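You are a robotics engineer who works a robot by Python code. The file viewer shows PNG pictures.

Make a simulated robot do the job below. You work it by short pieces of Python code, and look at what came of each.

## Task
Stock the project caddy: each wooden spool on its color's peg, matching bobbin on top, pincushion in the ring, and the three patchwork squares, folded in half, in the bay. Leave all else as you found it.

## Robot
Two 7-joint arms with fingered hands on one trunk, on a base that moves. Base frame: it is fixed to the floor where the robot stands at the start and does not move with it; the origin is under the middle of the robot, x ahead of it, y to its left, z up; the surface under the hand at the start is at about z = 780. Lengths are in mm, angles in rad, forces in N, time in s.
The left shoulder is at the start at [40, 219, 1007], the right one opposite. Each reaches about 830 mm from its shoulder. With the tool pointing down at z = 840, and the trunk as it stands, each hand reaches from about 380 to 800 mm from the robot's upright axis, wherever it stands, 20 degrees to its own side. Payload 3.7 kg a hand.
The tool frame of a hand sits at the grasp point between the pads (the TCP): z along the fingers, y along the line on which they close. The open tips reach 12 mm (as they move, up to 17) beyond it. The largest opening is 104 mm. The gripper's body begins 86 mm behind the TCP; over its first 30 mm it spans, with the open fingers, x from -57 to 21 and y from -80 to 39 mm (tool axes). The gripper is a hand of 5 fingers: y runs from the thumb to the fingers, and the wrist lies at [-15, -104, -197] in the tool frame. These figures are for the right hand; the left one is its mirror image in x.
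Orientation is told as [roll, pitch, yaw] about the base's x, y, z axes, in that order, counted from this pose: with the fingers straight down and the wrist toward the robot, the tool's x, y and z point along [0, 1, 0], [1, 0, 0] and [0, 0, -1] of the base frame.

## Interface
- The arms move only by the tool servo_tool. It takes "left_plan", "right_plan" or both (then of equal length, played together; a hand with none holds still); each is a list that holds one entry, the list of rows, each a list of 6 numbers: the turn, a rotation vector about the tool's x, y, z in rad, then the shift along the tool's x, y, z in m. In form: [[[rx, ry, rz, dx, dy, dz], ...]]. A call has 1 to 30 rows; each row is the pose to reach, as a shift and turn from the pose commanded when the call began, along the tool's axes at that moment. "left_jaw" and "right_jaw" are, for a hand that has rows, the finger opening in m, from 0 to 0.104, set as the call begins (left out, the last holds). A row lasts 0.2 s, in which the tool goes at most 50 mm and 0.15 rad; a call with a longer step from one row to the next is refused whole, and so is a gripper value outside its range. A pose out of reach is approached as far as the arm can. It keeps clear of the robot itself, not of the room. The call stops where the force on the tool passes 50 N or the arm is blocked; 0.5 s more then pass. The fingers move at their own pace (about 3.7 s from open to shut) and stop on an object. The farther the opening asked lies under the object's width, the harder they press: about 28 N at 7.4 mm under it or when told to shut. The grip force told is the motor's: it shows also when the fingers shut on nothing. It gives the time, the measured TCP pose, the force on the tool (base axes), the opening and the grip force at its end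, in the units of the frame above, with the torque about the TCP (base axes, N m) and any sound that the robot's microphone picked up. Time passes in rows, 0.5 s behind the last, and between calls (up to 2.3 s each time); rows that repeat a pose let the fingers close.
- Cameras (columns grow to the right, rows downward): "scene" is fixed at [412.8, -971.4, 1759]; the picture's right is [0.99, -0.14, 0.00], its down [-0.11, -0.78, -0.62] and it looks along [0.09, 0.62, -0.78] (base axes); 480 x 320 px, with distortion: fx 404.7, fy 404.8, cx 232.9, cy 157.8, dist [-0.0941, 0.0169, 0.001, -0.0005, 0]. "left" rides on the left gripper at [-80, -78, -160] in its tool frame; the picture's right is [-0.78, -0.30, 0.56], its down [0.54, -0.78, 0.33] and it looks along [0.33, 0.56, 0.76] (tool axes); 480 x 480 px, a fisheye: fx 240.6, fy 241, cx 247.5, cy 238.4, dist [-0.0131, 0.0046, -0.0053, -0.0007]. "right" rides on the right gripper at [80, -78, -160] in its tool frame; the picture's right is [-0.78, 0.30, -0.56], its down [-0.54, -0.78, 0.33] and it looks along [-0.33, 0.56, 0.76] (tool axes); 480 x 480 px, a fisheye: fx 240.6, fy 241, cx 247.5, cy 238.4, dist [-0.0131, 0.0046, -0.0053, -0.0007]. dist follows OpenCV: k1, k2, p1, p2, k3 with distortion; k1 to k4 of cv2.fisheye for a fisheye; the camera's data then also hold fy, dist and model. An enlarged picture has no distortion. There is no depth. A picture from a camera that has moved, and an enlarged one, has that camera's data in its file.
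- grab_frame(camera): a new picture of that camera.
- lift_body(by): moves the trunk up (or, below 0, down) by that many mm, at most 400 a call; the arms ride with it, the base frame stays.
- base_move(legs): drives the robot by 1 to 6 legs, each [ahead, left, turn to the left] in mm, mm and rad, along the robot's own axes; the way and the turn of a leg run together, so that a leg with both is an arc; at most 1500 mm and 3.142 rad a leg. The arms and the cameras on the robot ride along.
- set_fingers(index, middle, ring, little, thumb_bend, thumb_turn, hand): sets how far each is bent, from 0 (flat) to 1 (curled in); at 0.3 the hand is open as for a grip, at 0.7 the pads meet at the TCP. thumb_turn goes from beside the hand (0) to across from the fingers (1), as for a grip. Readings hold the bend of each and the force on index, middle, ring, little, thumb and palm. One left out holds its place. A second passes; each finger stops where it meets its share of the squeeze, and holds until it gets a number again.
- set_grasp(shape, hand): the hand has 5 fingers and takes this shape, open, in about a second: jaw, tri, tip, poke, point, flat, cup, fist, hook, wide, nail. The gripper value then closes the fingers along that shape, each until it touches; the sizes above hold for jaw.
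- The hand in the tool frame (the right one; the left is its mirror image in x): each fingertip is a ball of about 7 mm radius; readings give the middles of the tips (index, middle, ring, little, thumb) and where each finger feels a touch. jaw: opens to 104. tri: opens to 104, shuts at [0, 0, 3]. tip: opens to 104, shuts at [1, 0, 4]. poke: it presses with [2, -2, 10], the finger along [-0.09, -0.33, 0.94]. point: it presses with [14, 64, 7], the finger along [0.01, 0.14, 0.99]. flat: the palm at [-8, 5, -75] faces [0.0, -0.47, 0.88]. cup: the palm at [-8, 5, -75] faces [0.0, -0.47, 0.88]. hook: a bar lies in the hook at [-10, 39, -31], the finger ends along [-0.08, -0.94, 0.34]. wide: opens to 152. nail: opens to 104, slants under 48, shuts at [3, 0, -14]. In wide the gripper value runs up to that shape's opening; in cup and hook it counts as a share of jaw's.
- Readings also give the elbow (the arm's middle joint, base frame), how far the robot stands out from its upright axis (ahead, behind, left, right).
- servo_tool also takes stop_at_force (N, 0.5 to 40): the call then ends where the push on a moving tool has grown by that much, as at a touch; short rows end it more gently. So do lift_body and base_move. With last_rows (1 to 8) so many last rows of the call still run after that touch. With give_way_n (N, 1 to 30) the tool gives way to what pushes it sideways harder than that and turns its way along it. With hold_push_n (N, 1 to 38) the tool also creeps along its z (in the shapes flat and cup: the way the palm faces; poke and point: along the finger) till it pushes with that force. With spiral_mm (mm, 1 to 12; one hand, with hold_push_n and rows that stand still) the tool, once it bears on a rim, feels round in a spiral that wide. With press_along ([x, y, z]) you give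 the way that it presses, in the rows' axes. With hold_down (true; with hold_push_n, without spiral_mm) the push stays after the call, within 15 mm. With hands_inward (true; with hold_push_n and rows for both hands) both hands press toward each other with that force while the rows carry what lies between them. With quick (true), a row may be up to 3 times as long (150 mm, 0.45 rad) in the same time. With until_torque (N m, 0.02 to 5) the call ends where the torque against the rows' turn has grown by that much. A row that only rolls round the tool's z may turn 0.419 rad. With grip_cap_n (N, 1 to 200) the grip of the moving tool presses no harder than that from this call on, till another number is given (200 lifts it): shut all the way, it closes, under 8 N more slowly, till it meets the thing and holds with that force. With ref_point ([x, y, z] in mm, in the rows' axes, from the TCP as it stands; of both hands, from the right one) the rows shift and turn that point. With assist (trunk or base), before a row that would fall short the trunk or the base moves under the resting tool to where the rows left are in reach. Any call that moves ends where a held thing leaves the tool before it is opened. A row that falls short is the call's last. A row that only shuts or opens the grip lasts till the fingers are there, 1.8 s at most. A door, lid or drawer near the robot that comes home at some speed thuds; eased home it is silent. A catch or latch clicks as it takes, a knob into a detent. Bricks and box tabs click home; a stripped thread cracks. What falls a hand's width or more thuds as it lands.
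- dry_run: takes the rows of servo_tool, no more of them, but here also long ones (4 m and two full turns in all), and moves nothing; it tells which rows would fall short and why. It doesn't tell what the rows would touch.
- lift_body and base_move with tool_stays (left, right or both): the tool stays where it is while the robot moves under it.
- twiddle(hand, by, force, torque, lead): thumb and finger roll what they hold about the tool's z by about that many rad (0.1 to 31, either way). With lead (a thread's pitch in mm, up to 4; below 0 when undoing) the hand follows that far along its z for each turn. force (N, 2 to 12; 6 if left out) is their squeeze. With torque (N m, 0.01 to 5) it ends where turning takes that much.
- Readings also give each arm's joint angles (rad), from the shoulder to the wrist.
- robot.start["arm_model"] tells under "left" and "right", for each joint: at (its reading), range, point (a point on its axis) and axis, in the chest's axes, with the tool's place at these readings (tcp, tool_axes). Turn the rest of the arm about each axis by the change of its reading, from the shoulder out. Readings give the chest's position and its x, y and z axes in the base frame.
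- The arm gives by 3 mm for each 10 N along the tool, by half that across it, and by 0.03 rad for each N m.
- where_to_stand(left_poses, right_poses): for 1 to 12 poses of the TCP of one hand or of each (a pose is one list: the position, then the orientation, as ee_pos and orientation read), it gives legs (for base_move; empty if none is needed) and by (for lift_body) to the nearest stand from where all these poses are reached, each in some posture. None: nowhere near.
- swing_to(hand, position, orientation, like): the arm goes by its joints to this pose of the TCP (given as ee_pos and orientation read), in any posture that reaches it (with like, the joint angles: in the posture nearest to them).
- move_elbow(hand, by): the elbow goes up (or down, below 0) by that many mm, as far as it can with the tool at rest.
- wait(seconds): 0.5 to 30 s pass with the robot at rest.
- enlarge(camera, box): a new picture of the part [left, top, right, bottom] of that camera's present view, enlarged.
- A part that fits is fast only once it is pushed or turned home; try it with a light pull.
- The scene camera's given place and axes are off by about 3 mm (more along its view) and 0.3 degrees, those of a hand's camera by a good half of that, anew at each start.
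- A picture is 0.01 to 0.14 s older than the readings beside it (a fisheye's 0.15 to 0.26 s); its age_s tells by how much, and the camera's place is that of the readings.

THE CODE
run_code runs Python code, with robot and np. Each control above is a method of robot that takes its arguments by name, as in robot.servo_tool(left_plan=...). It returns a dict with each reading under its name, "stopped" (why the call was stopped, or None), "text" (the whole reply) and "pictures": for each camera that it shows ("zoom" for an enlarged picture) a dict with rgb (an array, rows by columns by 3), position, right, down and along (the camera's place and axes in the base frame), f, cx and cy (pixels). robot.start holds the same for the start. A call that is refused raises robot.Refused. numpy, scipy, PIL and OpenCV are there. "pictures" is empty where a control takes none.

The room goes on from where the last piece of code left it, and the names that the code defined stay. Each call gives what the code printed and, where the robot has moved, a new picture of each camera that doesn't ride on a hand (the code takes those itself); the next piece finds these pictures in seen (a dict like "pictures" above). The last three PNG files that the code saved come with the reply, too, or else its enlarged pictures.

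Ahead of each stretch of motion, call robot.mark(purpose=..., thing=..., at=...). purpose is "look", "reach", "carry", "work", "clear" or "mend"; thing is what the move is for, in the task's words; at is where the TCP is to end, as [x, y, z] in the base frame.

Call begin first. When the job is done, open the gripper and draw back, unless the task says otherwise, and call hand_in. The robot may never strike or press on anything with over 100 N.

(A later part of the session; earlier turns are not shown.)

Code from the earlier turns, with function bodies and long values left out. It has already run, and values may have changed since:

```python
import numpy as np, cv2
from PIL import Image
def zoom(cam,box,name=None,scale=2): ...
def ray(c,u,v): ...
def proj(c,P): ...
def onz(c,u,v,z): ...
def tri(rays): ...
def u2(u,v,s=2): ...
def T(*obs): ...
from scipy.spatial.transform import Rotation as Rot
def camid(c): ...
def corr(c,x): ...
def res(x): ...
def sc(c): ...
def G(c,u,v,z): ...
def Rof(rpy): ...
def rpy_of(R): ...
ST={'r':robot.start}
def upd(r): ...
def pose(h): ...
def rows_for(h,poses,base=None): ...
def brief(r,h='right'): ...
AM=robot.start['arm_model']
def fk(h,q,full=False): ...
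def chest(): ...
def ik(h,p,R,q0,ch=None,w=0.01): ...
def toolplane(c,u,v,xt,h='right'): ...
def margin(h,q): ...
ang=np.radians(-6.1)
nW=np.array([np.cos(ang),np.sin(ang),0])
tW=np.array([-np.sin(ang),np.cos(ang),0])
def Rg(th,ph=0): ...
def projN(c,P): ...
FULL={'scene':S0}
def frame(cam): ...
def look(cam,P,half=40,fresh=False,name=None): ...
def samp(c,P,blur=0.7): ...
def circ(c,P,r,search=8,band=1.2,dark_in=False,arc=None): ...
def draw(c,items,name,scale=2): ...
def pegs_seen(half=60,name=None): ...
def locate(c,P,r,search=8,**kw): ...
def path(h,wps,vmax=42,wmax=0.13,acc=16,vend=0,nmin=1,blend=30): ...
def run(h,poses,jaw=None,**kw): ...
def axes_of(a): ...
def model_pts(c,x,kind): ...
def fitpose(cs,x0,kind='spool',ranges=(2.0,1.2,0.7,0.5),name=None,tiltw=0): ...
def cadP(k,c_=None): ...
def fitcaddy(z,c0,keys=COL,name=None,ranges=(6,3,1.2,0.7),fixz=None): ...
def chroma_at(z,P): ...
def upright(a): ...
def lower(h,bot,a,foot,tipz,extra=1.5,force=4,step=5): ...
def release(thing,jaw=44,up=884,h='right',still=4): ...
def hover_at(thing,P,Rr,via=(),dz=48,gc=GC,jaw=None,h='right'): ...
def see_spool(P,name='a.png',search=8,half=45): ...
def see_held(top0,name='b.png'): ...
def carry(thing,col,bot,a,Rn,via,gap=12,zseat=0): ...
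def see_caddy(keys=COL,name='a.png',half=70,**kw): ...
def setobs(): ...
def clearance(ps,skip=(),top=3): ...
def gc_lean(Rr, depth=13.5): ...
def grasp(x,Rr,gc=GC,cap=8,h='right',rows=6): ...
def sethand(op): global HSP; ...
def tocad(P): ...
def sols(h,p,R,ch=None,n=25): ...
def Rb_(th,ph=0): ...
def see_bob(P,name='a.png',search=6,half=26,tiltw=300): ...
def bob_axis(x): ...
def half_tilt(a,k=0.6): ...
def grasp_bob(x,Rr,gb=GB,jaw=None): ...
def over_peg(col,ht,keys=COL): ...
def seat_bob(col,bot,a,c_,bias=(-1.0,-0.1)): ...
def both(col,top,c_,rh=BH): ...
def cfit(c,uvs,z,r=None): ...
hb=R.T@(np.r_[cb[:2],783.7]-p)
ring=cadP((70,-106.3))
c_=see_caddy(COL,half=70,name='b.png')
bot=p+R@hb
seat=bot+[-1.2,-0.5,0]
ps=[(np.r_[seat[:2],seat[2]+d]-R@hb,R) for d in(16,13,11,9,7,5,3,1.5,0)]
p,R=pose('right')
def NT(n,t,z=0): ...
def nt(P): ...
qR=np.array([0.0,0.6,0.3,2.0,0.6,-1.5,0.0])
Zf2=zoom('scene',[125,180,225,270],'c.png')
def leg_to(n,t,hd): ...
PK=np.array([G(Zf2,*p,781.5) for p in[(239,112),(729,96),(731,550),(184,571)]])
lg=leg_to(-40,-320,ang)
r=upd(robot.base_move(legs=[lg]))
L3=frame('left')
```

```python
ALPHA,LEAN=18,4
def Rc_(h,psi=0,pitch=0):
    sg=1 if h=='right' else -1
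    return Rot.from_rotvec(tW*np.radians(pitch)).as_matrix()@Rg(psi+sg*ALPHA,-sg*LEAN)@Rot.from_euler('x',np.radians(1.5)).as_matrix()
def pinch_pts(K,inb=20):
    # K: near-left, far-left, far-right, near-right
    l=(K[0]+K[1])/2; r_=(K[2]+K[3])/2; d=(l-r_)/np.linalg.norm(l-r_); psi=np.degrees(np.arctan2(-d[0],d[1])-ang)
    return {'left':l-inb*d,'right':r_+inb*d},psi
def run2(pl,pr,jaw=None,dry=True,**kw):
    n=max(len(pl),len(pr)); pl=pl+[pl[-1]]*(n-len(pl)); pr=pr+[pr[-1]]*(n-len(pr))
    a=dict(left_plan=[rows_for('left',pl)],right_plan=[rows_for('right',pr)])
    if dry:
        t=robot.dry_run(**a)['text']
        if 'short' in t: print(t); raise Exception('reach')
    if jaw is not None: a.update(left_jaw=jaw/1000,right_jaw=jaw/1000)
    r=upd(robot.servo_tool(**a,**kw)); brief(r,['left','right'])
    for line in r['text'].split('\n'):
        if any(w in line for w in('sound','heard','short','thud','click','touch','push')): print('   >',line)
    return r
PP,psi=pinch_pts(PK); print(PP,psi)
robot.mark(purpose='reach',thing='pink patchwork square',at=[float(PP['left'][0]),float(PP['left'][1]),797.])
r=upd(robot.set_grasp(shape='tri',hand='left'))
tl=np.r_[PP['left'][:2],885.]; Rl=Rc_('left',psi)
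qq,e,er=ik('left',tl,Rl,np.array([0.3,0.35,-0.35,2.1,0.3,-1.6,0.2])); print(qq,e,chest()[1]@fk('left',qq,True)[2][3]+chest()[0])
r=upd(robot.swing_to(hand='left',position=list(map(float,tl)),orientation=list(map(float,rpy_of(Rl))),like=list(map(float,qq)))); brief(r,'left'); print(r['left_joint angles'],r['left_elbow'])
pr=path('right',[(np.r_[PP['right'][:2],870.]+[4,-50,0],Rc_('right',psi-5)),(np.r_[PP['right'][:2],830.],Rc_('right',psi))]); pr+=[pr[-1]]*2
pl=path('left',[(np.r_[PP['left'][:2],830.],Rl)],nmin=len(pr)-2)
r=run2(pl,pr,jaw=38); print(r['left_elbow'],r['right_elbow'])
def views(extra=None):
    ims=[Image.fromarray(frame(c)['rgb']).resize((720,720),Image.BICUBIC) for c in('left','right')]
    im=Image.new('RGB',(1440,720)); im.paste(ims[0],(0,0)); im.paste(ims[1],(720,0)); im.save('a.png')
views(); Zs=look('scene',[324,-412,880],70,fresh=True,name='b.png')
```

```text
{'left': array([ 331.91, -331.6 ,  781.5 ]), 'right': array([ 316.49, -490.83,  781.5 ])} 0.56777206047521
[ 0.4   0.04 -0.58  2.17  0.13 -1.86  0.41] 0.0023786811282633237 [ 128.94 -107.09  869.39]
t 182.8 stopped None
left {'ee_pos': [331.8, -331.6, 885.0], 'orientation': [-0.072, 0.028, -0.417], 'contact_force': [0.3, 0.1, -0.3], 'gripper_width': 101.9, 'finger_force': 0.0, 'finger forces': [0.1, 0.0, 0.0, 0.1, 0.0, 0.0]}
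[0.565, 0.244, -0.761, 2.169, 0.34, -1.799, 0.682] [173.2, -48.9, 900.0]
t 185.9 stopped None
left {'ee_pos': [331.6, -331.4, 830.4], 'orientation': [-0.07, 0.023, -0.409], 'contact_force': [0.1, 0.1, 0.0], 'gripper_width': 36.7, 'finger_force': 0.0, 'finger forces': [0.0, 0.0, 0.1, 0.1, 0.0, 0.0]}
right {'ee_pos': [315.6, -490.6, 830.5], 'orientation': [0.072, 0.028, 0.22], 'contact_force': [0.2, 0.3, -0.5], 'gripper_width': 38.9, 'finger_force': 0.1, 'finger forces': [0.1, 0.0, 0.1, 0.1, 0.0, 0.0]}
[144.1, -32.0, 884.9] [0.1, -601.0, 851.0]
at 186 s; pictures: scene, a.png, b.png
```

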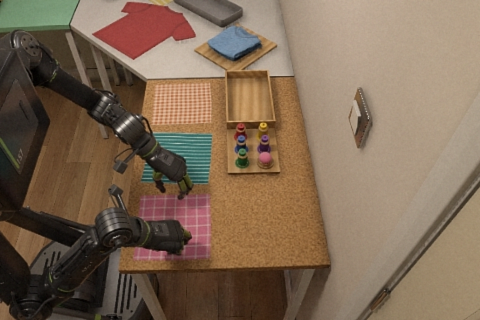

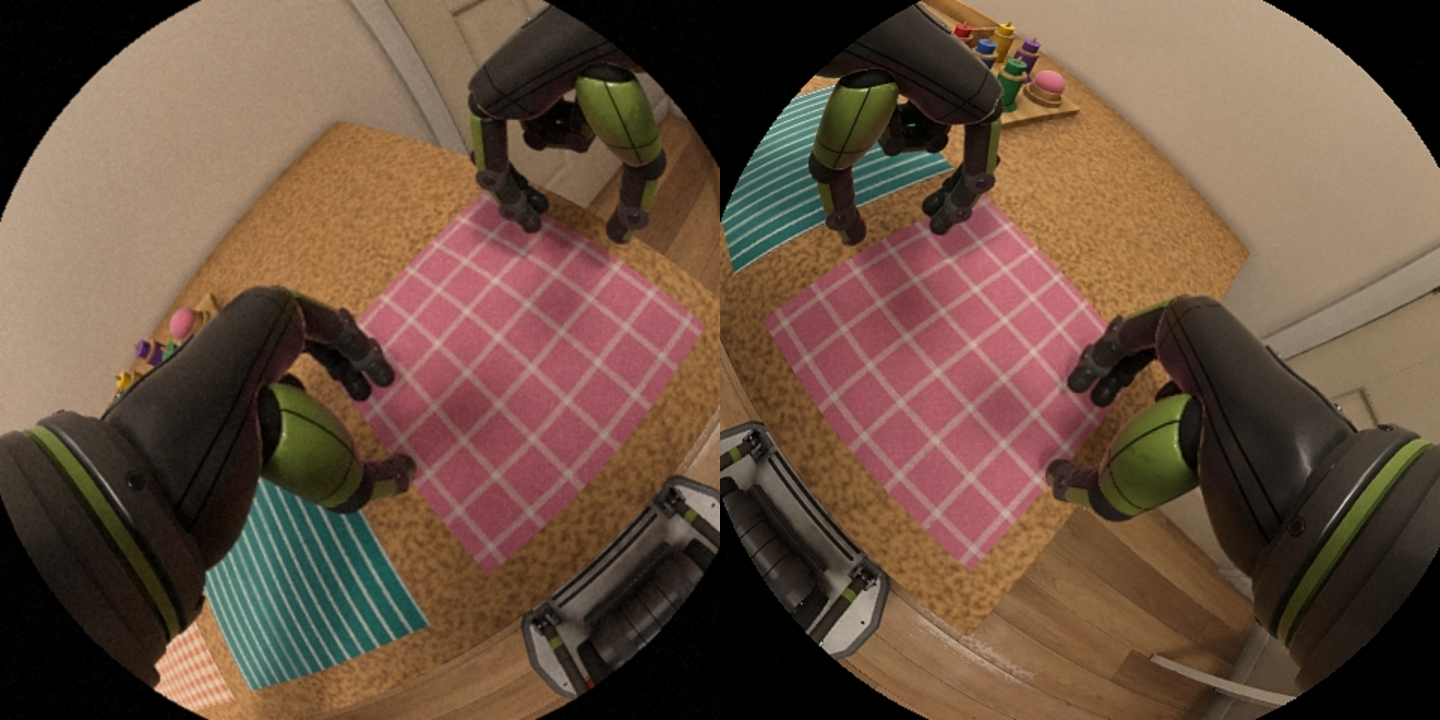

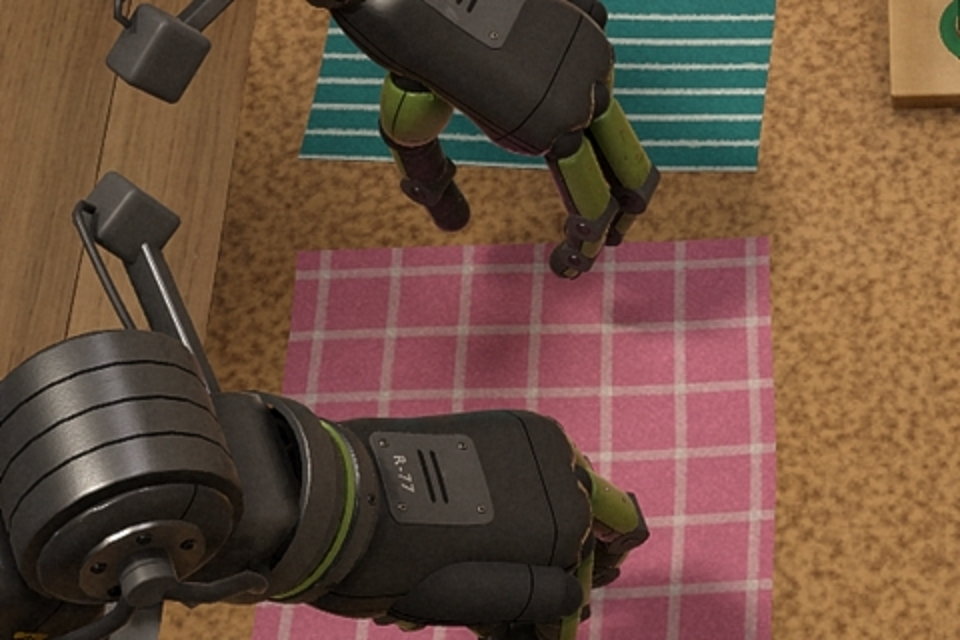

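```python
def projV(c,P):
    q=np.asarray(P,float)-c['position']; x=q@c['right']; y=q@c['down']; z=q@c['along']
    if c.get('model')=='fisheye':
        r=np.hypot(x,y)+1e-9; t=np.arctan2(r,z); k=c['dist']; td=t*(1+k[0]*t**2+k[1]*t**4+k[2]*t**6+k[3]*t**8)
        return np.stack([c['cx']+c['f']*td*x/r,c['cy']+c['fy']*td*y/r],-1)
    return np.stack([c['cx']+c['f']*x/z,c['cy']+c['f']*y/z],-1)
def ortho(c,n0,t0,z,half=130,s=2.6,marks=(),polys=(),grid=50):
    # top view as the robot sees it: up = +n, left = +t
    g=np.arange(-half*s,half*s)/s; Tt,Nn=np.meshgrid(t0-g,n0-g); P=Nn[...,None]*nW+Tt[...,None]*tW+[0,0,z]; uv=projV(c,P).astype(np.float32)
    im=cv2.remap(np.ascontiguousarray(c['rgb']),uv[...,0],uv[...,1],cv2.INTER_CUBIC)
    def px(P): a=nt(P); return (int(round((t0-a[1]+half)*s)),int(round((n0-a[0]+half)*s)))
    for K in polys:
        for i in range(len(K)): cv2.line(im,px(K[i-1]),px(K[i]),(0,255,255),1)
    for m in marks: cv2.circle(im,px(m),4,(255,255,0),1)
    for v in np.arange(np.ceil((n0-half)/grid)*grid,n0+half,grid):
        y=px(NT(v,t0))[1]; cv2.line(im,(0,y),(12,y),(255,255,255),1); cv2.putText(im,str(int(v)),(14,y+4),0,0.4,(255,255,255),1)
    for v in np.arange(np.ceil((t0-half)/grid)*grid,t0+half,grid):
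        x=px(NT(n0,v))[0]; cv2.line(im,(x,0),(x,12),(255,255,255),1); cv2.putText(im,str(int(v)),(x-12,24),0,0.4,(255,255,255),1)
    return im
def tips(h): p,R=pose(h); return p+np.array(ST['r'][h+'_fingertips'])[[0,1,4]]@R.T
Image.fromarray(np.hstack([ortho(FULL[h],366,-375,784,marks=list(tips(h))+[pose(h)[0]],polys=[PK]) for h in('left','right')])).save('a.png')
```

```text
at 186 s; pictures: a.png
```

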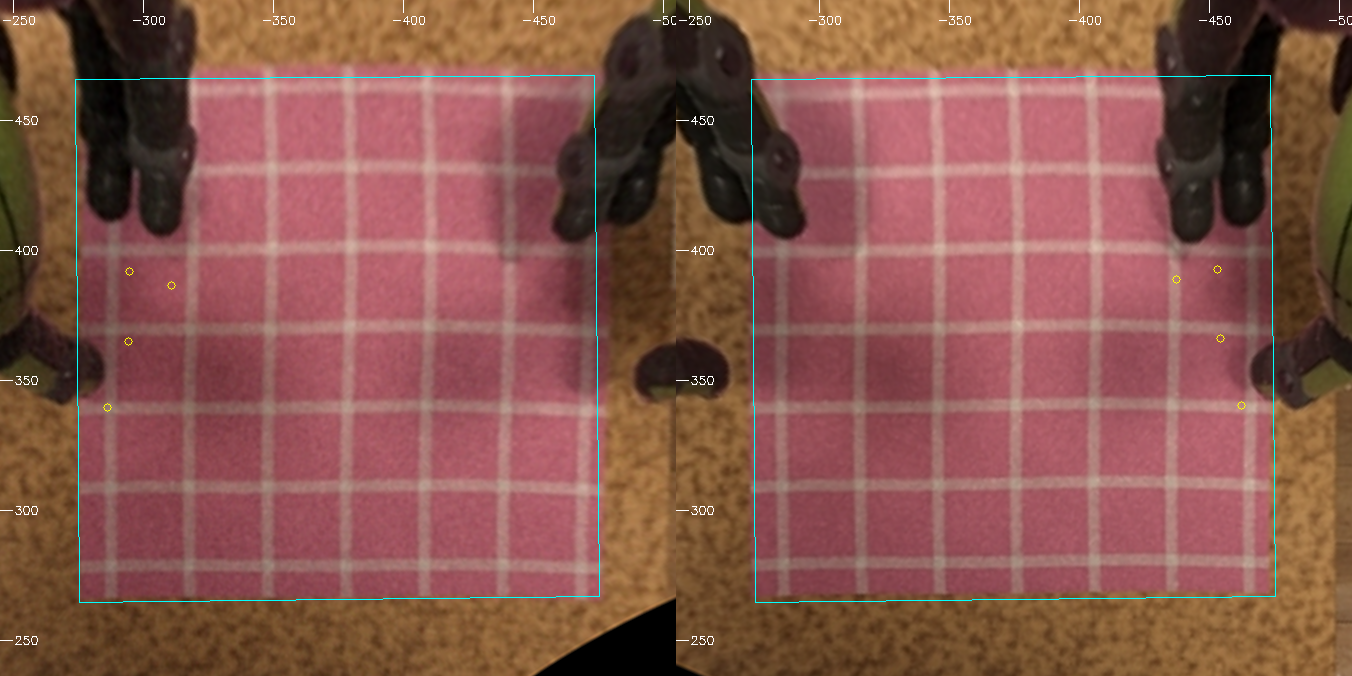

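```python
Rl=Rc_('left',psi); Rr=Rc_('right',psi)
gl=np.r_[PP['left'][:2],0]-0.8*nW; gr=np.r_[PP['right'][:2],0]+3*nW
r=run2(path('left',[(gl+[0,0,804],Rl)],vmax=12,acc=6,nmin=4),path('right',[(gr+[0,0,802],Rr)],vmax=12,acc=6,nmin=4))
r=run2([pose('left')]*5,[pose('right')]*5,hold_push_n=4,dry=False); print(r['text'])
views()
```

```text
t 187.2 stopped None
left {'ee_pos': [331.7, -331.3, 803.2], 'orientation': [-0.07, 0.025, -0.409], 'contact_force': [0.1, 0.0, -0.3], 'gripper_width': 36.7, 'finger_force': 0.0, 'finger forces': [0.1, 0.1, 0.0, 0.0, 0.1, 0.0]}
right {'ee_pos': [319.9, -491.8, 801.3], 'orientation': [0.072, 0.028, 0.22], 'contact_force': [-0.1, 0.3, -0.3], 'gripper_width': 38.9, 'finger_force': 0.0, 'finger forces': [0.0, 0.0, 0.0, 0.0, 0.0, 0.0]}
t 188.7 stopped None
left {'ee_pos': [331.2, -331.9, 795.5], 'orientation': [-0.07, 0.021, -0.408], 'contact_force': [0.1, -0.1, 1.8], 'gripper_width': 36.7, 'finger_force': 0.1, 'finger forces': [0.0, 0.0, 0.0, 0.1, 0.1, 0.0]}
right {'ee_pos': [320.1, -491.2, 796.4], 'orientation': [0.068, 0.019, 0.218], 'contact_force': [0.8, 0.0, 3.7], 'gripper_width': 38.4, 'finger_force': 0.1, 'finger forces': [0.1, 0.0, 0.0, 0.0, 0.1, 0.0]}
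t: 188.7
left_ee_pos: [331.2, -331.9, 795.5]
left_orientation: [-0.07, 0.021, -0.408]
left_contact_force: [0.1, -0.1, 1.8]
left_mean force: [0.03, -0.1, 0.18]
left_ft_torque: [-0.04, -0.05, -0.01]
left_gripper_width: 36.7
left_finger_force: 0.1
left_shape: tri
left_bend: [0.56, 0.56, 0.95, 0.96, 0.56, 1.0]
left_finger forces: [0.0, 0.0, 0.0, 0.1, 0.1, 0.0]
left_fingertips: [[-9.2, 25.6, 3.7], [7.7, 26.1, 3.4], [24.6, -7.1, -55.0], [36.6, -7.8, -61.5], [0.3, -26.8, 3.5]]
left_joint angles: [0.4, 0.309, -0.841, 2.047, 0.204, -1.511, 0.681]
left_elbow: [128.1, -24.9, 878.1]
right_ee_pos: [320.1, -491.2, 796.4]
right_orientation: [0.068, 0.019, 0.218]
right_contact_force: [0.8, 0.0, 3.7]
right_mean force: [0.48, 0.11, 1.44]
right_ft_torque: [-0.02, -0.09, 0.01]
right_gripper_width: 38.4
right_finger_force: 0.1
right_shape: tri
right_bend: [0.55, 0.56, 0.95, 0.96, 0.55, 1.0]
right_finger forces: [0.1, 0.0, 0.0, 0.0, 0.1, 0.0]
right_fingertips: [[8.5, 27.0, 4.5], [-8.1, 25.2, 4.2], [-24.7, -7.1, -56.8], [-36.3, -8.3, -61.3], [0.5, -26.7, 3.5]]
right_joint angles: [0.079, 0.227, -0.213, 2.15, 0.318, -1.529, 0.075]
right_elbow: [-20.0, -601.0, 848.0]
left joints allow a turn about the tool's z of: [3.84, -0.873]
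right joints allow a turn about the tool's z of: [1.047, -3.84]
trunk travel left (down, up): [-392.0, 79.0]
robot x, y, heading: [-76.2, -308.6, -0.105]
stands out: [470.0, 350.0, 370.0, 350.0]
chest position: [-72.9, -307.7, 1155.0]
chest axes: [[0.9948, -0.1021, -0.0004], [0.1021, 0.9948, 0.0002], [0.0004, -0.0002, 1.0]]
at 189 s; pictures: scene, a.png
```

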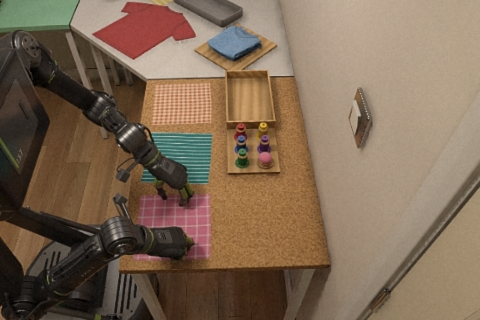

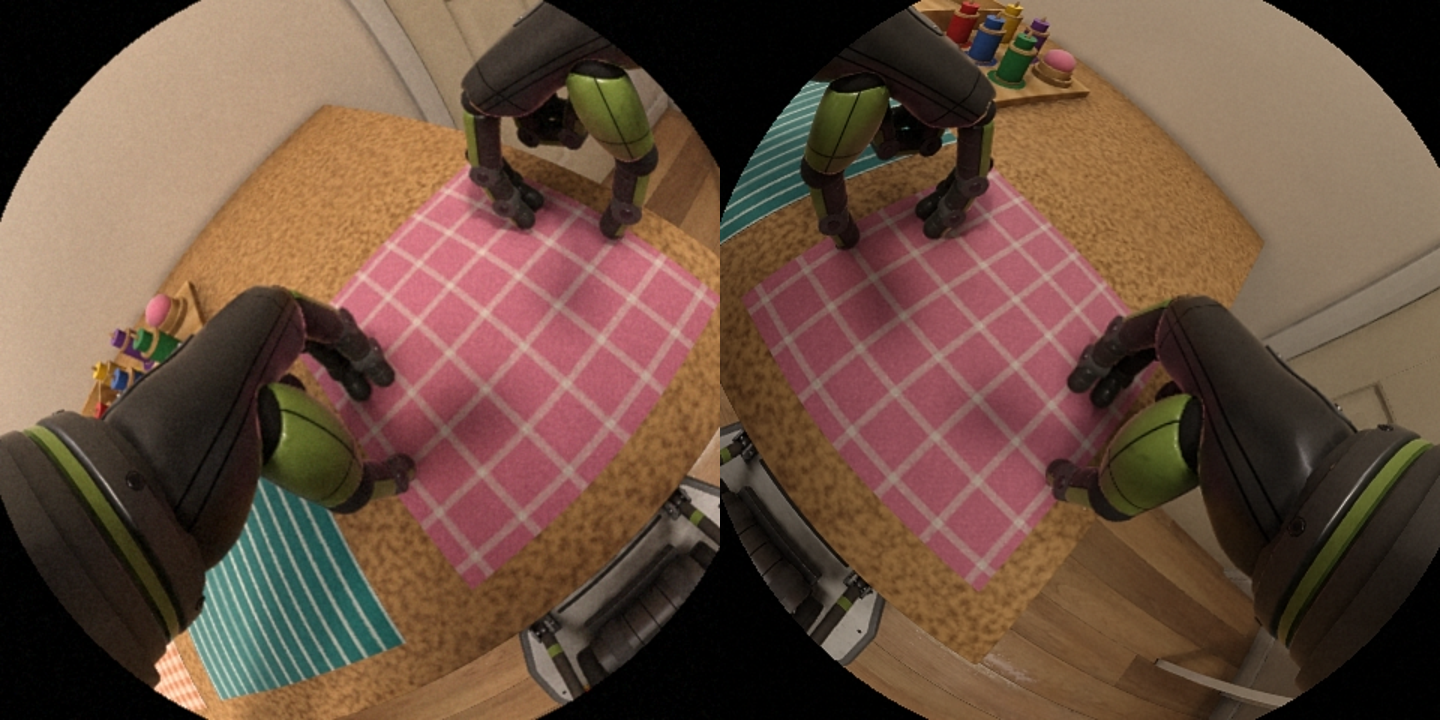

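```python
def still(n): return [pose('left')]*n,[pose('right')]*n
def zviews(P=None,half=60,name='b.png',cross=False):
    ims=[]
    for h,o in(('left','right'),('right','left')):
        Q=pose(o if cross else h)[0]-[0,0,8] if P is None else P
        ims.append(Image.fromarray(look(h,Q,half)['rgb']).resize((720,720),Image.BICUBIC))
    im=Image.new('RGB',(1440,720)); im.paste(ims[0],(0,0)); im.paste(ims[1],(720,0)); im.save(name)
zviews(half=42,name='c.png',cross=True)
robot.mark(purpose='work',thing='pink patchwork square',at=[320.,-491.,796.])
r=run2(*still(2),hold_push_n=5,dry=False)
r=run2(*still(9),jaw=0,hold_push_n=5,grip_cap_n=20,dry=False); print(r['left_fingertips'],r['right_fingertips'])
views(); zviews(half=50,cross=True)
```

```text
t 189.6 stopped None
left {'ee_pos': [331.1, -332.4, 795.8], 'orientation': [-0.067, 0.021, -0.41], 'contact_force': [-0.1, -1.0, 5.1], 'gripper_width': 37.0, 'finger_force': 0.1, 'finger forces': [0.1, 0.5, 0.0, 0.0, 0.0, 0.0]}
right {'ee_pos': [319.9, -490.9, 796.4], 'orientation': [0.069, 0.016, 0.22], 'contact_force': [0.3, 0.8, 4.9], 'gripper_width': 38.4, 'finger_force': 0.1, 'finger forces': [0.1, 0.0, 0.1, 0.0, 0.0, 0.0]}
   > left_touch: [-, [12.9, 25.3, 12.3], -, -, -]
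t 193.9 stopped None
left {'ee_pos': [330.9, -331.6, 793.8], 'orientation': [-0.066, 0.024, -0.411], 'contact_force': [0.9, 0.6, 4.1], 'gripper_width': 0.0, 'finger_force': 20.1, 'finger forces': [0.1, 0.0, 0.0, 0.0, 0.0, 0.0]}
right {'ee_pos': [319.5, -491.6, 794.1], 'orientation': [0.068, 0.023, 0.217], 'contact_force': [-0.7, -0.9, 4.3], 'gripper_width': 0.0, 'finger_force': 19.7, 'finger forces': [0.1, 0.0, 0.0, 0.0, 0.0, 0.0]}
[[-8.2, -4.8, 1.8], [9.3, 11.5, 1.7], [26.0, -3.9, -66.1], [36.6, -6.4, -69.9], [1.6, 6.4, -1.7]] [[8.1, -2.1, 2.1], [-9.0, 11.2, 1.9], [-24.8, -7.4, -64.0], [-36.1, -7.6, -68.4], [-1.9, 3.7, 2.0]]
at 194 s; pictures: scene, c.png, a.png, b.png
```

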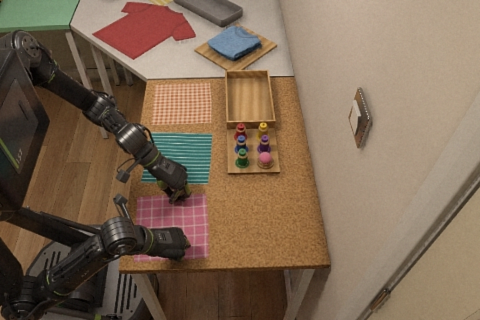

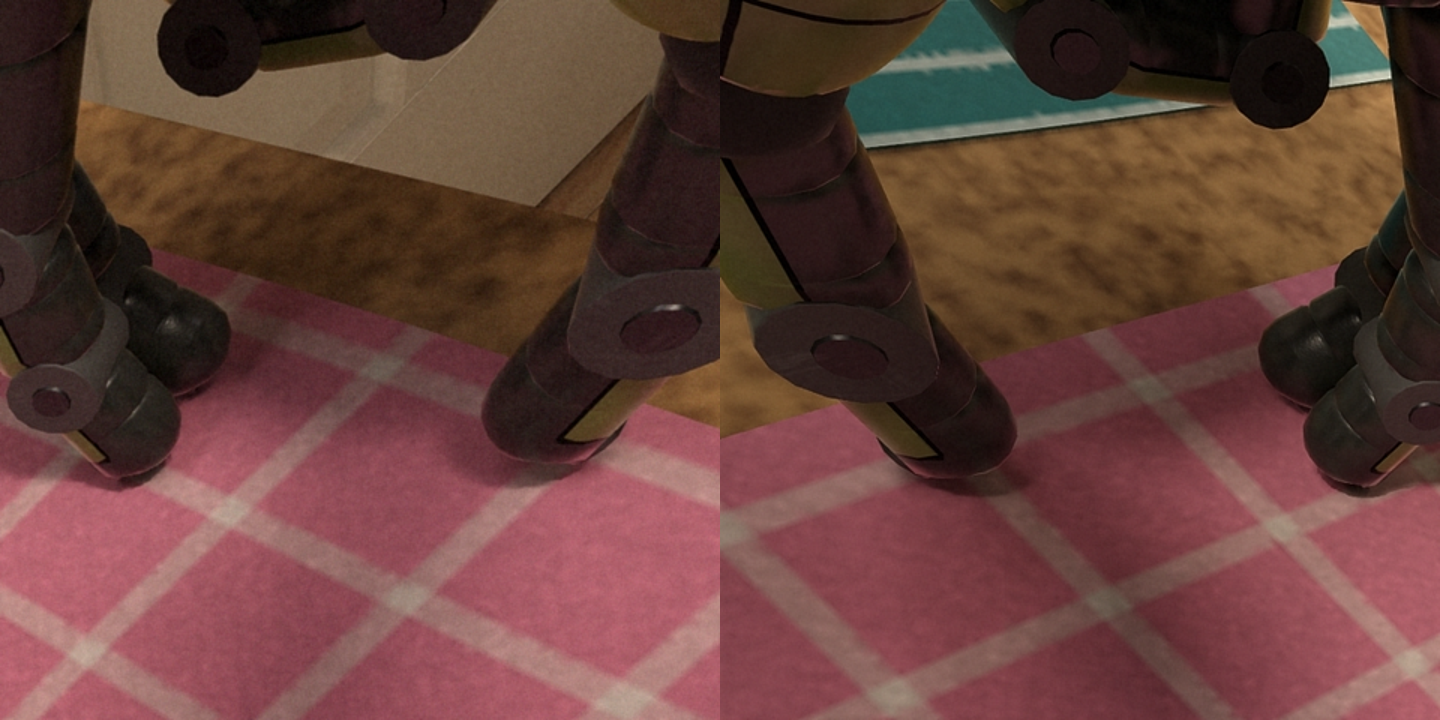

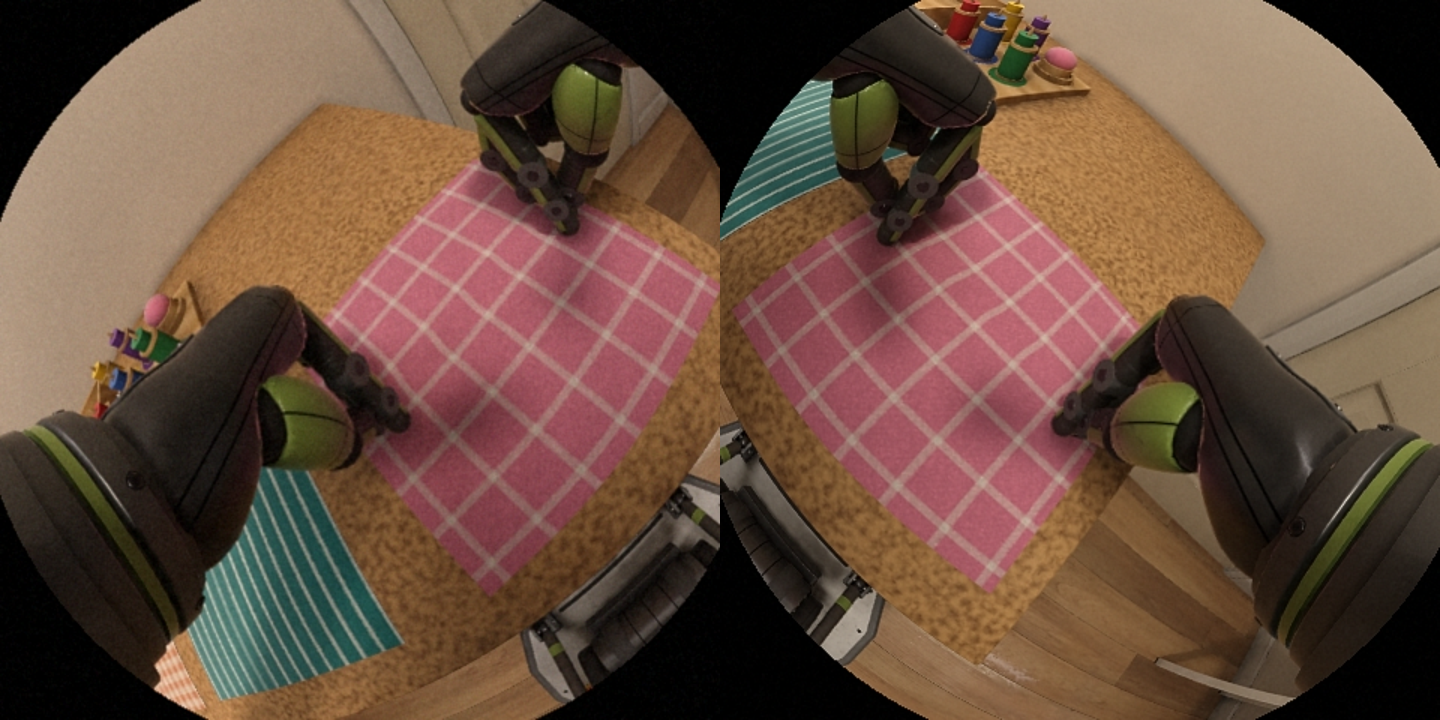

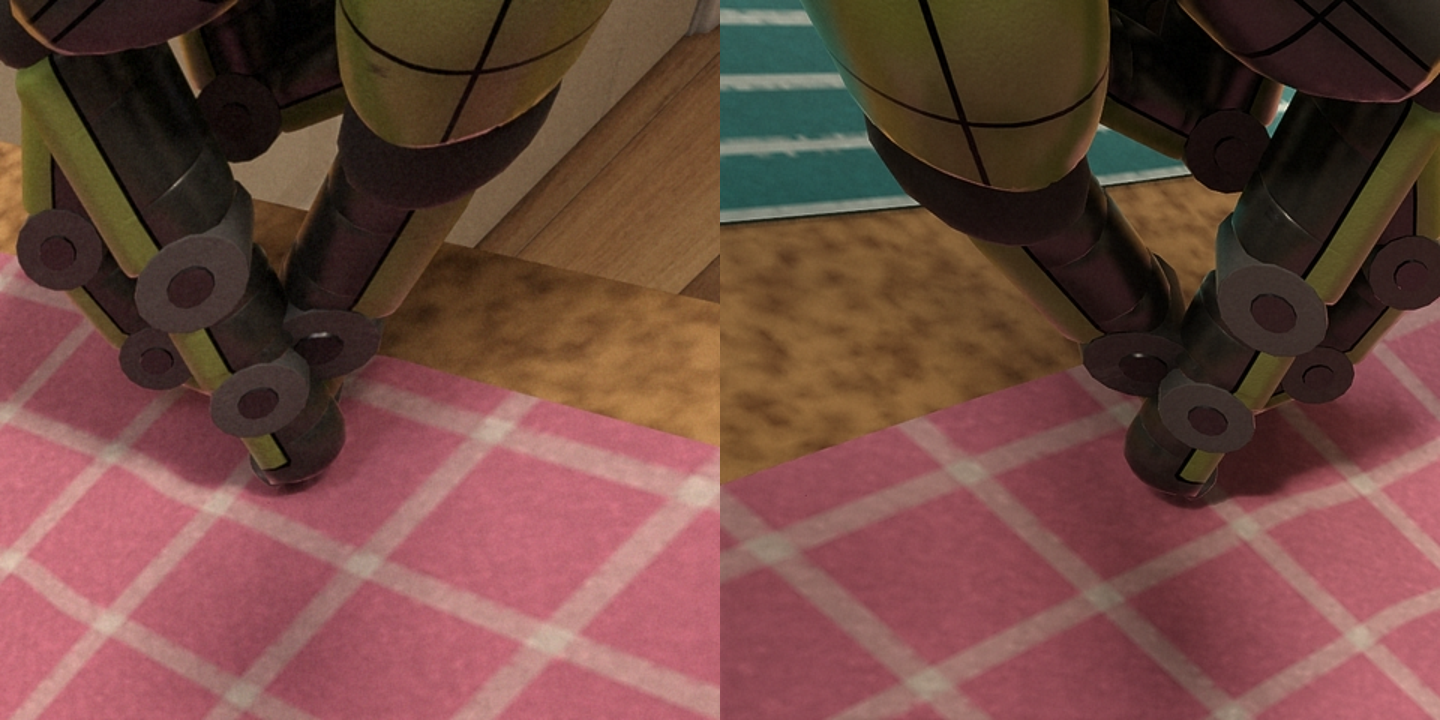

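```python
robot.mark(purpose='work',thing='pink patchwork square',at=[320.,-491.,900.])
pl,Rl_=pose('left'); pr,Rr_=pose('right')
ds=[4,10,17,24,30,30]
r=run2([(pl+[0,0,d],Rl_) for d in ds],[(pr+[0,0,d],Rr_) for d in ds]); print(r['left_fingertips'],r['right_fingertips'])
views(); zviews(half=60,cross=True); Zs=look('scene',[324,-412,800],60,fresh=True,name='c.png')
```

```text
t 195.6 stopped None
left {'ee_pos': [331.3, -332.0, 821.1], 'orientation': [-0.068, 0.028, -0.41], 'contact_force': [0.1, 0.1, -0.2], 'gripper_width': 0.0, 'finger_force': 3.0, 'finger forces': [0.0, 0.0, 0.1, 0.0, 0.1, 0.0]}
right {'ee_pos': [319.3, -491.4, 821.6], 'orientation': [0.07, 0.024, 0.218], 'contact_force': [0.4, 0.2, -0.5], 'gripper_width': 0.0, 'finger_force': 3.1, 'finger forces': [0.1, 0.1, 0.0, 0.0, 0.1, 0.1]}
[[-9.1, -1.1, 2.1], [10.7, 15.6, 3.6], [25.1, -4.9, -63.3], [36.8, -7.8, -68.2], [1.9, 3.6, 1.2]] [[7.3, -1.3, 3.2], [-9.1, 14.8, 2.9], [-26.2, -5.1, -64.8], [-35.8, -6.4, -70.3], [-3.1, 1.7, -0.3]]
at 196 s; pictures: scene, a.png, b.png, c.png
```

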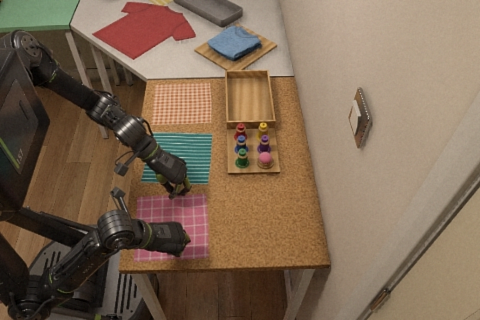

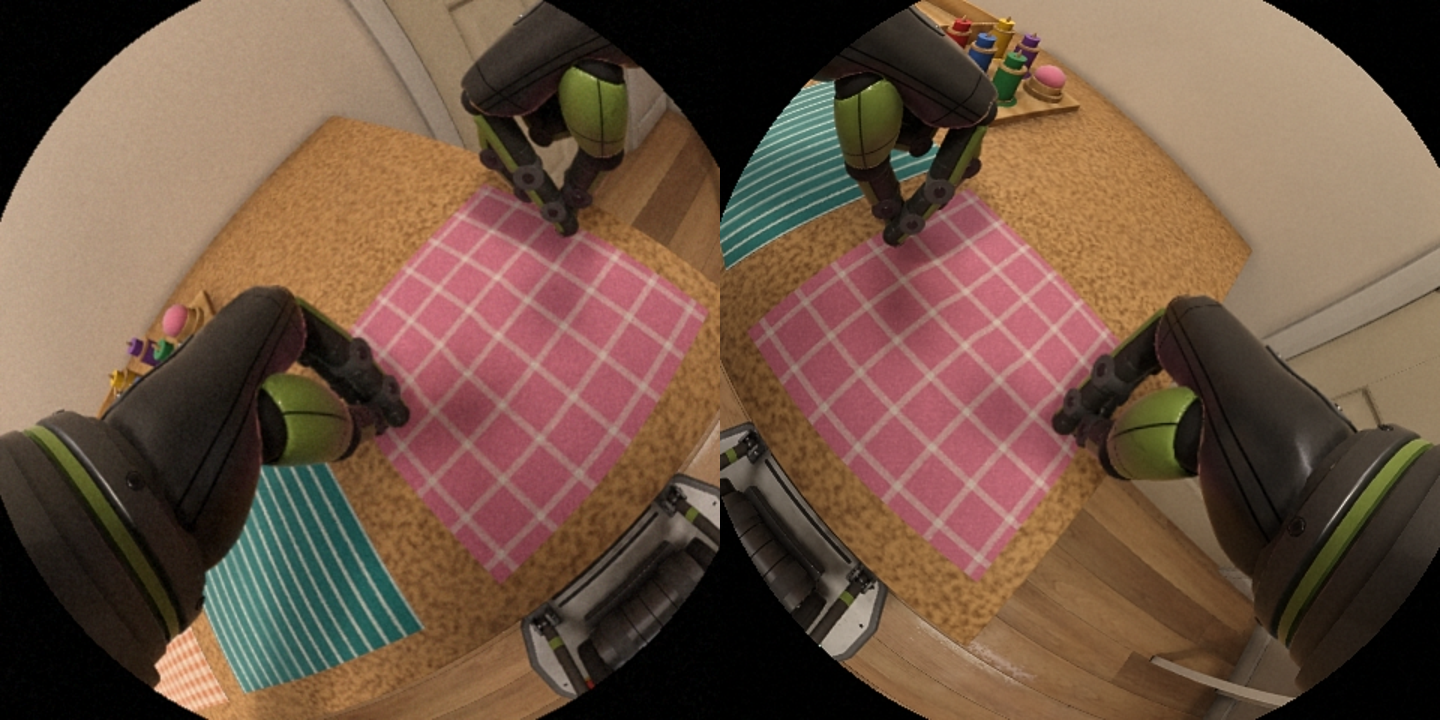

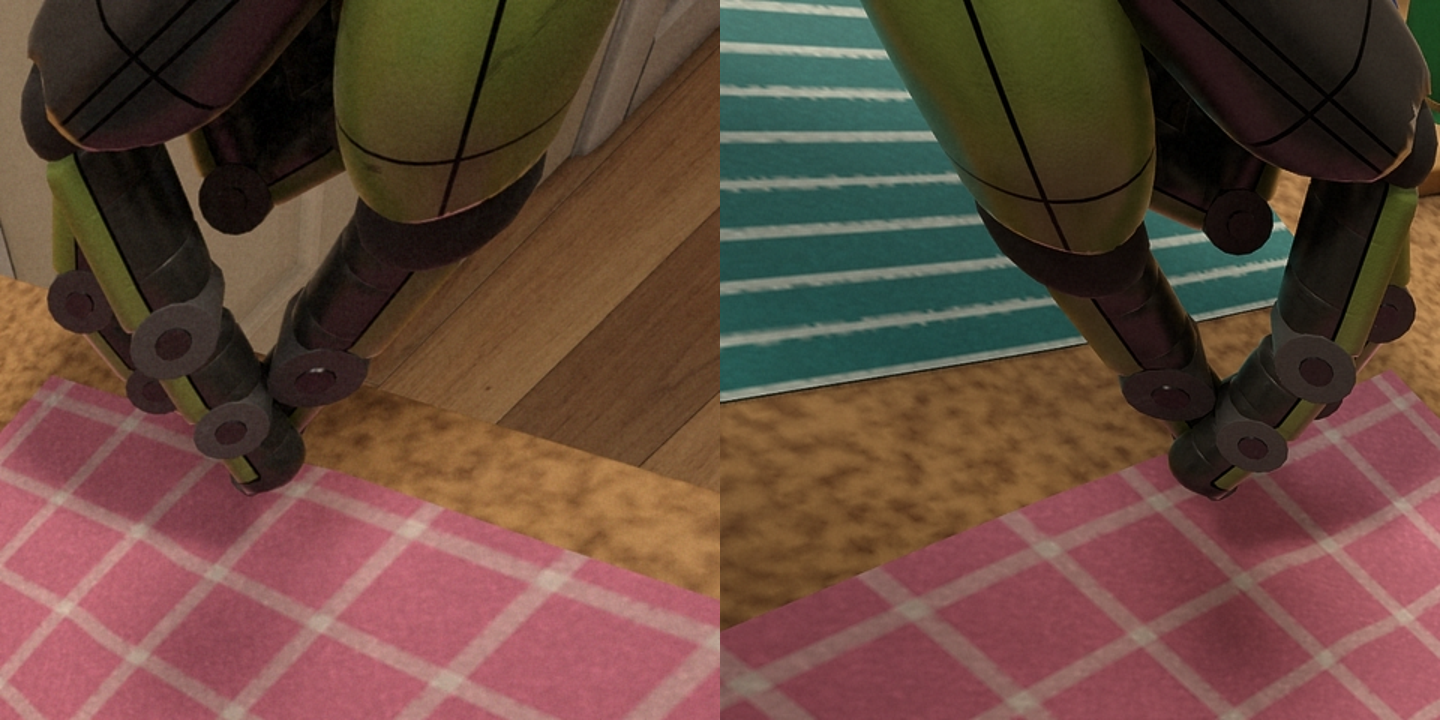

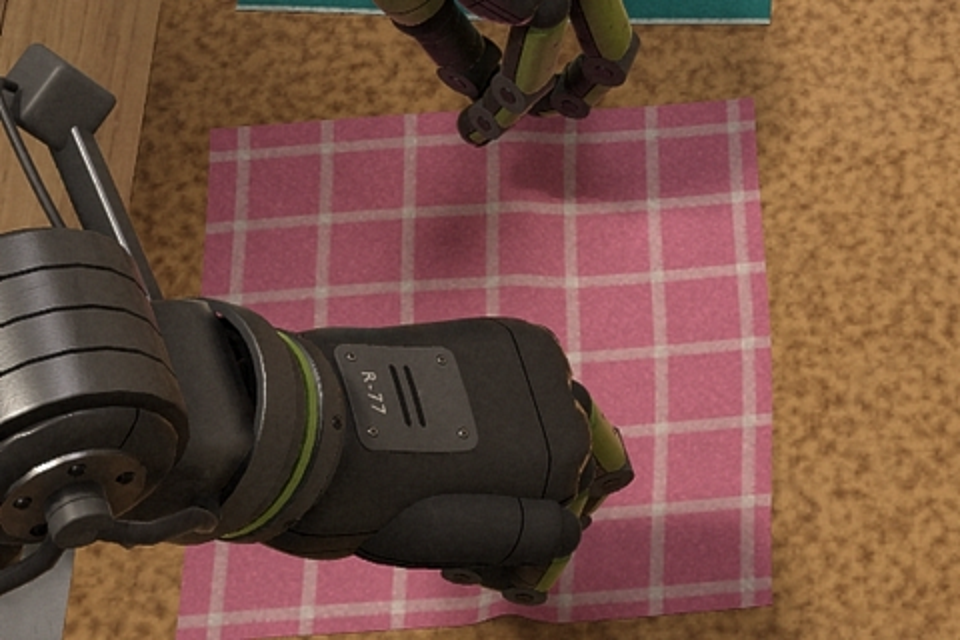

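```python
zl=look('left',NT(365,-380,784),105); zr=look('right',NT(365,-370,784),105)
Image.fromarray(np.hstack([ortho(zl,362,-375,786.5,half=115,s=3.4,polys=[PK]),ortho(zr,362,-375,785,half=115,s=3.4,polys=[PK])])).save('a.png')
Zs=look('scene',[320,-505,785],27,name='b.png')
zviews(half=28,cross=True,name='c.png')
```

```text
at 196 s; pictures: a.png, b.png, c.png
```

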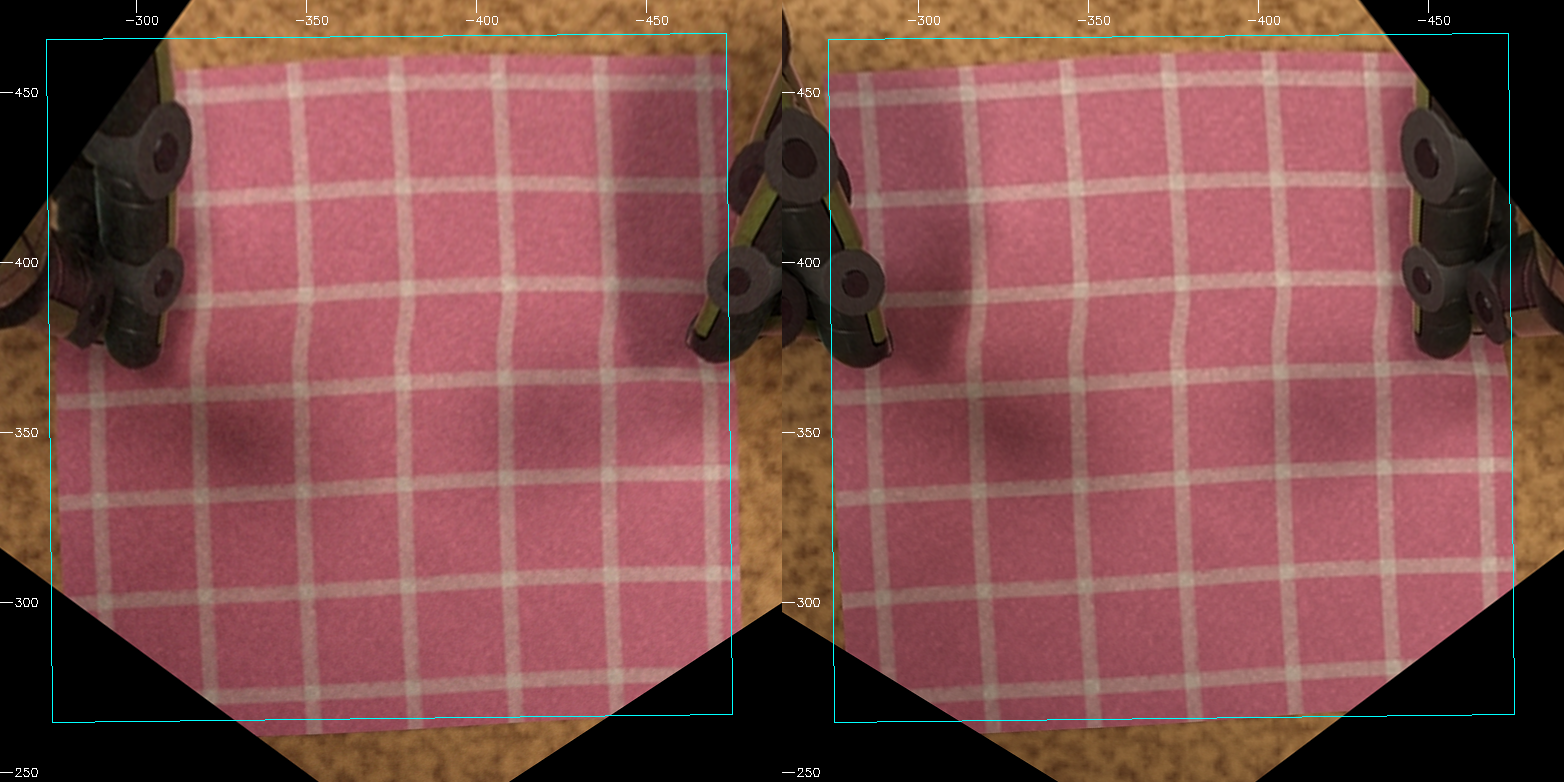

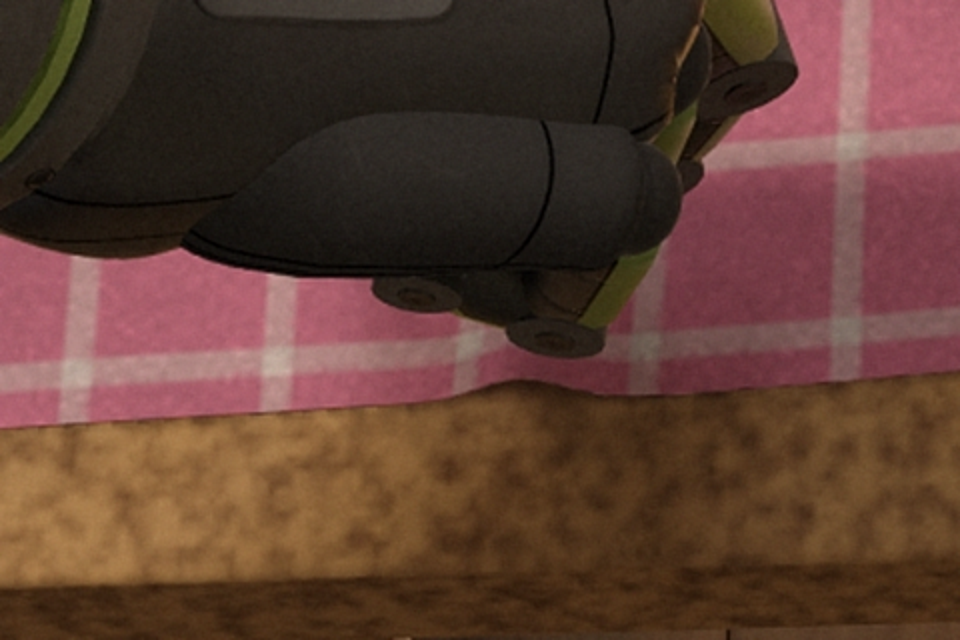

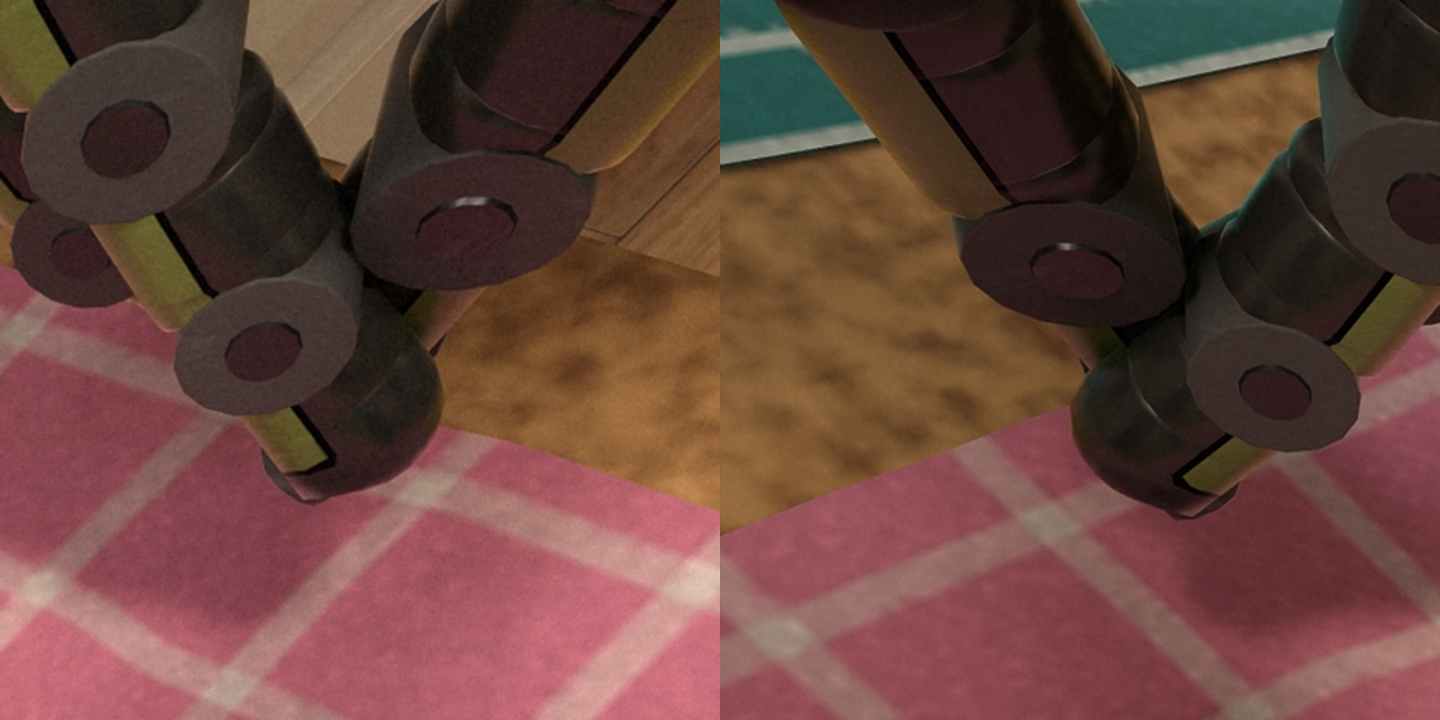

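```python
robot.mark(purpose='mend',thing='pink patchwork square',at=list(map(float,NT(367.6,-457.3,797))))
for h in('left','right'): r=upd(robot.set_grasp(shape='tip',hand=h))
ALPHA,LEAN=3,8
def Rc_(h,psi=0,pitch=0,xp=-0.5):
    sg=1 if h=='right' else -1
    return Rot.from_rotvec(tW*np.radians(pitch)).as_matrix()@Rg(psi+sg*ALPHA,-sg*LEAN)@Rot.from_euler('x',np.radians(xp)).as_matrix()
psi=2.5; Rl=Rc_('left',psi); Rr=Rc_('right',psi)
gl=NT(355.5,-292.5)-Rl@[0,0,11]; gr=NT(367.6,-457.3)-Rr@[0,0,11]; gl[2]=gr[2]=0
r=run2(path('left',[(gl+[0,0,801],Rl)],vmax=12,acc=6,nmin=9),path('right',[(gr+[0,0,801],Rr)],vmax=12,acc=6,nmin=9),jaw=52)
Z0={h:(np.array(r[h+'_contact_force']),np.array(r[h+'_ft_torque'])) for h in('left','right')}; print(Z0)
def cop():
    r=ST['r']; out={}
    for h in('left','right'):
        F=np.array(r[h+'_contact_force'])-Z0[h][0]; Tq=(np.array(r[h+'_ft_torque'])-Z0[h][1])*1000; R=pose(h)[1]; Ft=R.T@F; Tt=R.T@Tq
        out[h]=(Tt[0]+11*Ft[1])/Ft[2] if abs(Ft[2])>1 else np.nan
        print(h,'push',round(F[2],1),'centre of pressure along y',round(out[h],1),'tips',r[h+'_fingertips'][0],r[h+'_fingertips'][4])
    return out
r=run2(*still(5),hold_push_n=6,dry=False); cop()
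views(); zviews(half=50,cross=True)
```

```text
t 200.2 stopped None
left {'ee_pos': [321.6, -326.3, 801.6], 'orientation': [-0.143, -0.007, -0.115], 'contact_force': [-0.1, 0.0, 0.0], 'gripper_width': 52.4, 'finger_force': 0.0, 'finger forces': [0.1, 0.0, 0.0, 0.0, 0.0, 0.0]}
right {'ee_pos': [316.4, -495.2, 800.8], 'orientation': [0.143, -0.007, -0.013], 'contact_force': [0.1, 0.4, -0.3], 'gripper_width': 51.0, 'finger_force': 0.1, 'finger forces': [0.0, 0.0, 0.1, 0.0, 0.0, 0.0]}
{'left': (array([-0.1,  0. ,  0. ]), array([ 0.  , -0.01,  0.03])), 'right': (array([ 0.1,  0.4, -0.3]), array([-0.05,  0.01, -0.03]))}
t 201.6 stopped None
left {'ee_pos': [322.1, -328.5, 794.9], 'orientation': [-0.143, -0.01, -0.115], 'contact_force': [-0.4, 0.7, 6.0], 'gripper_width': 52.1, 'finger_force': 0.0, 'finger forces': [0.0, 0.1, 0.0, 0.0, 0.0, 0.0]}
right {'ee_pos': [316.5, -493.8, 795.0], 'orientation': [0.142, -0.009, -0.011], 'contact_force': [0.7, -0.7, 6.5], 'gripper_width': 51.2, 'finger_force': 0.1, 'finger forces': [0.0, 0.0, 0.1, 0.0, 0.0, 0.0]}
left push 6.0 centre of pressure along y 11.9 tips [0.8, 33.7, 3.8] [-0.7, -35.0, 2.6]
right push 6.8 centre of pressure along y -33.1 tips [0.5, 32.7, 4.1] [-0.4, -34.2, 2.4]
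at 202 s; pictures: scene, a.png, b.png
```

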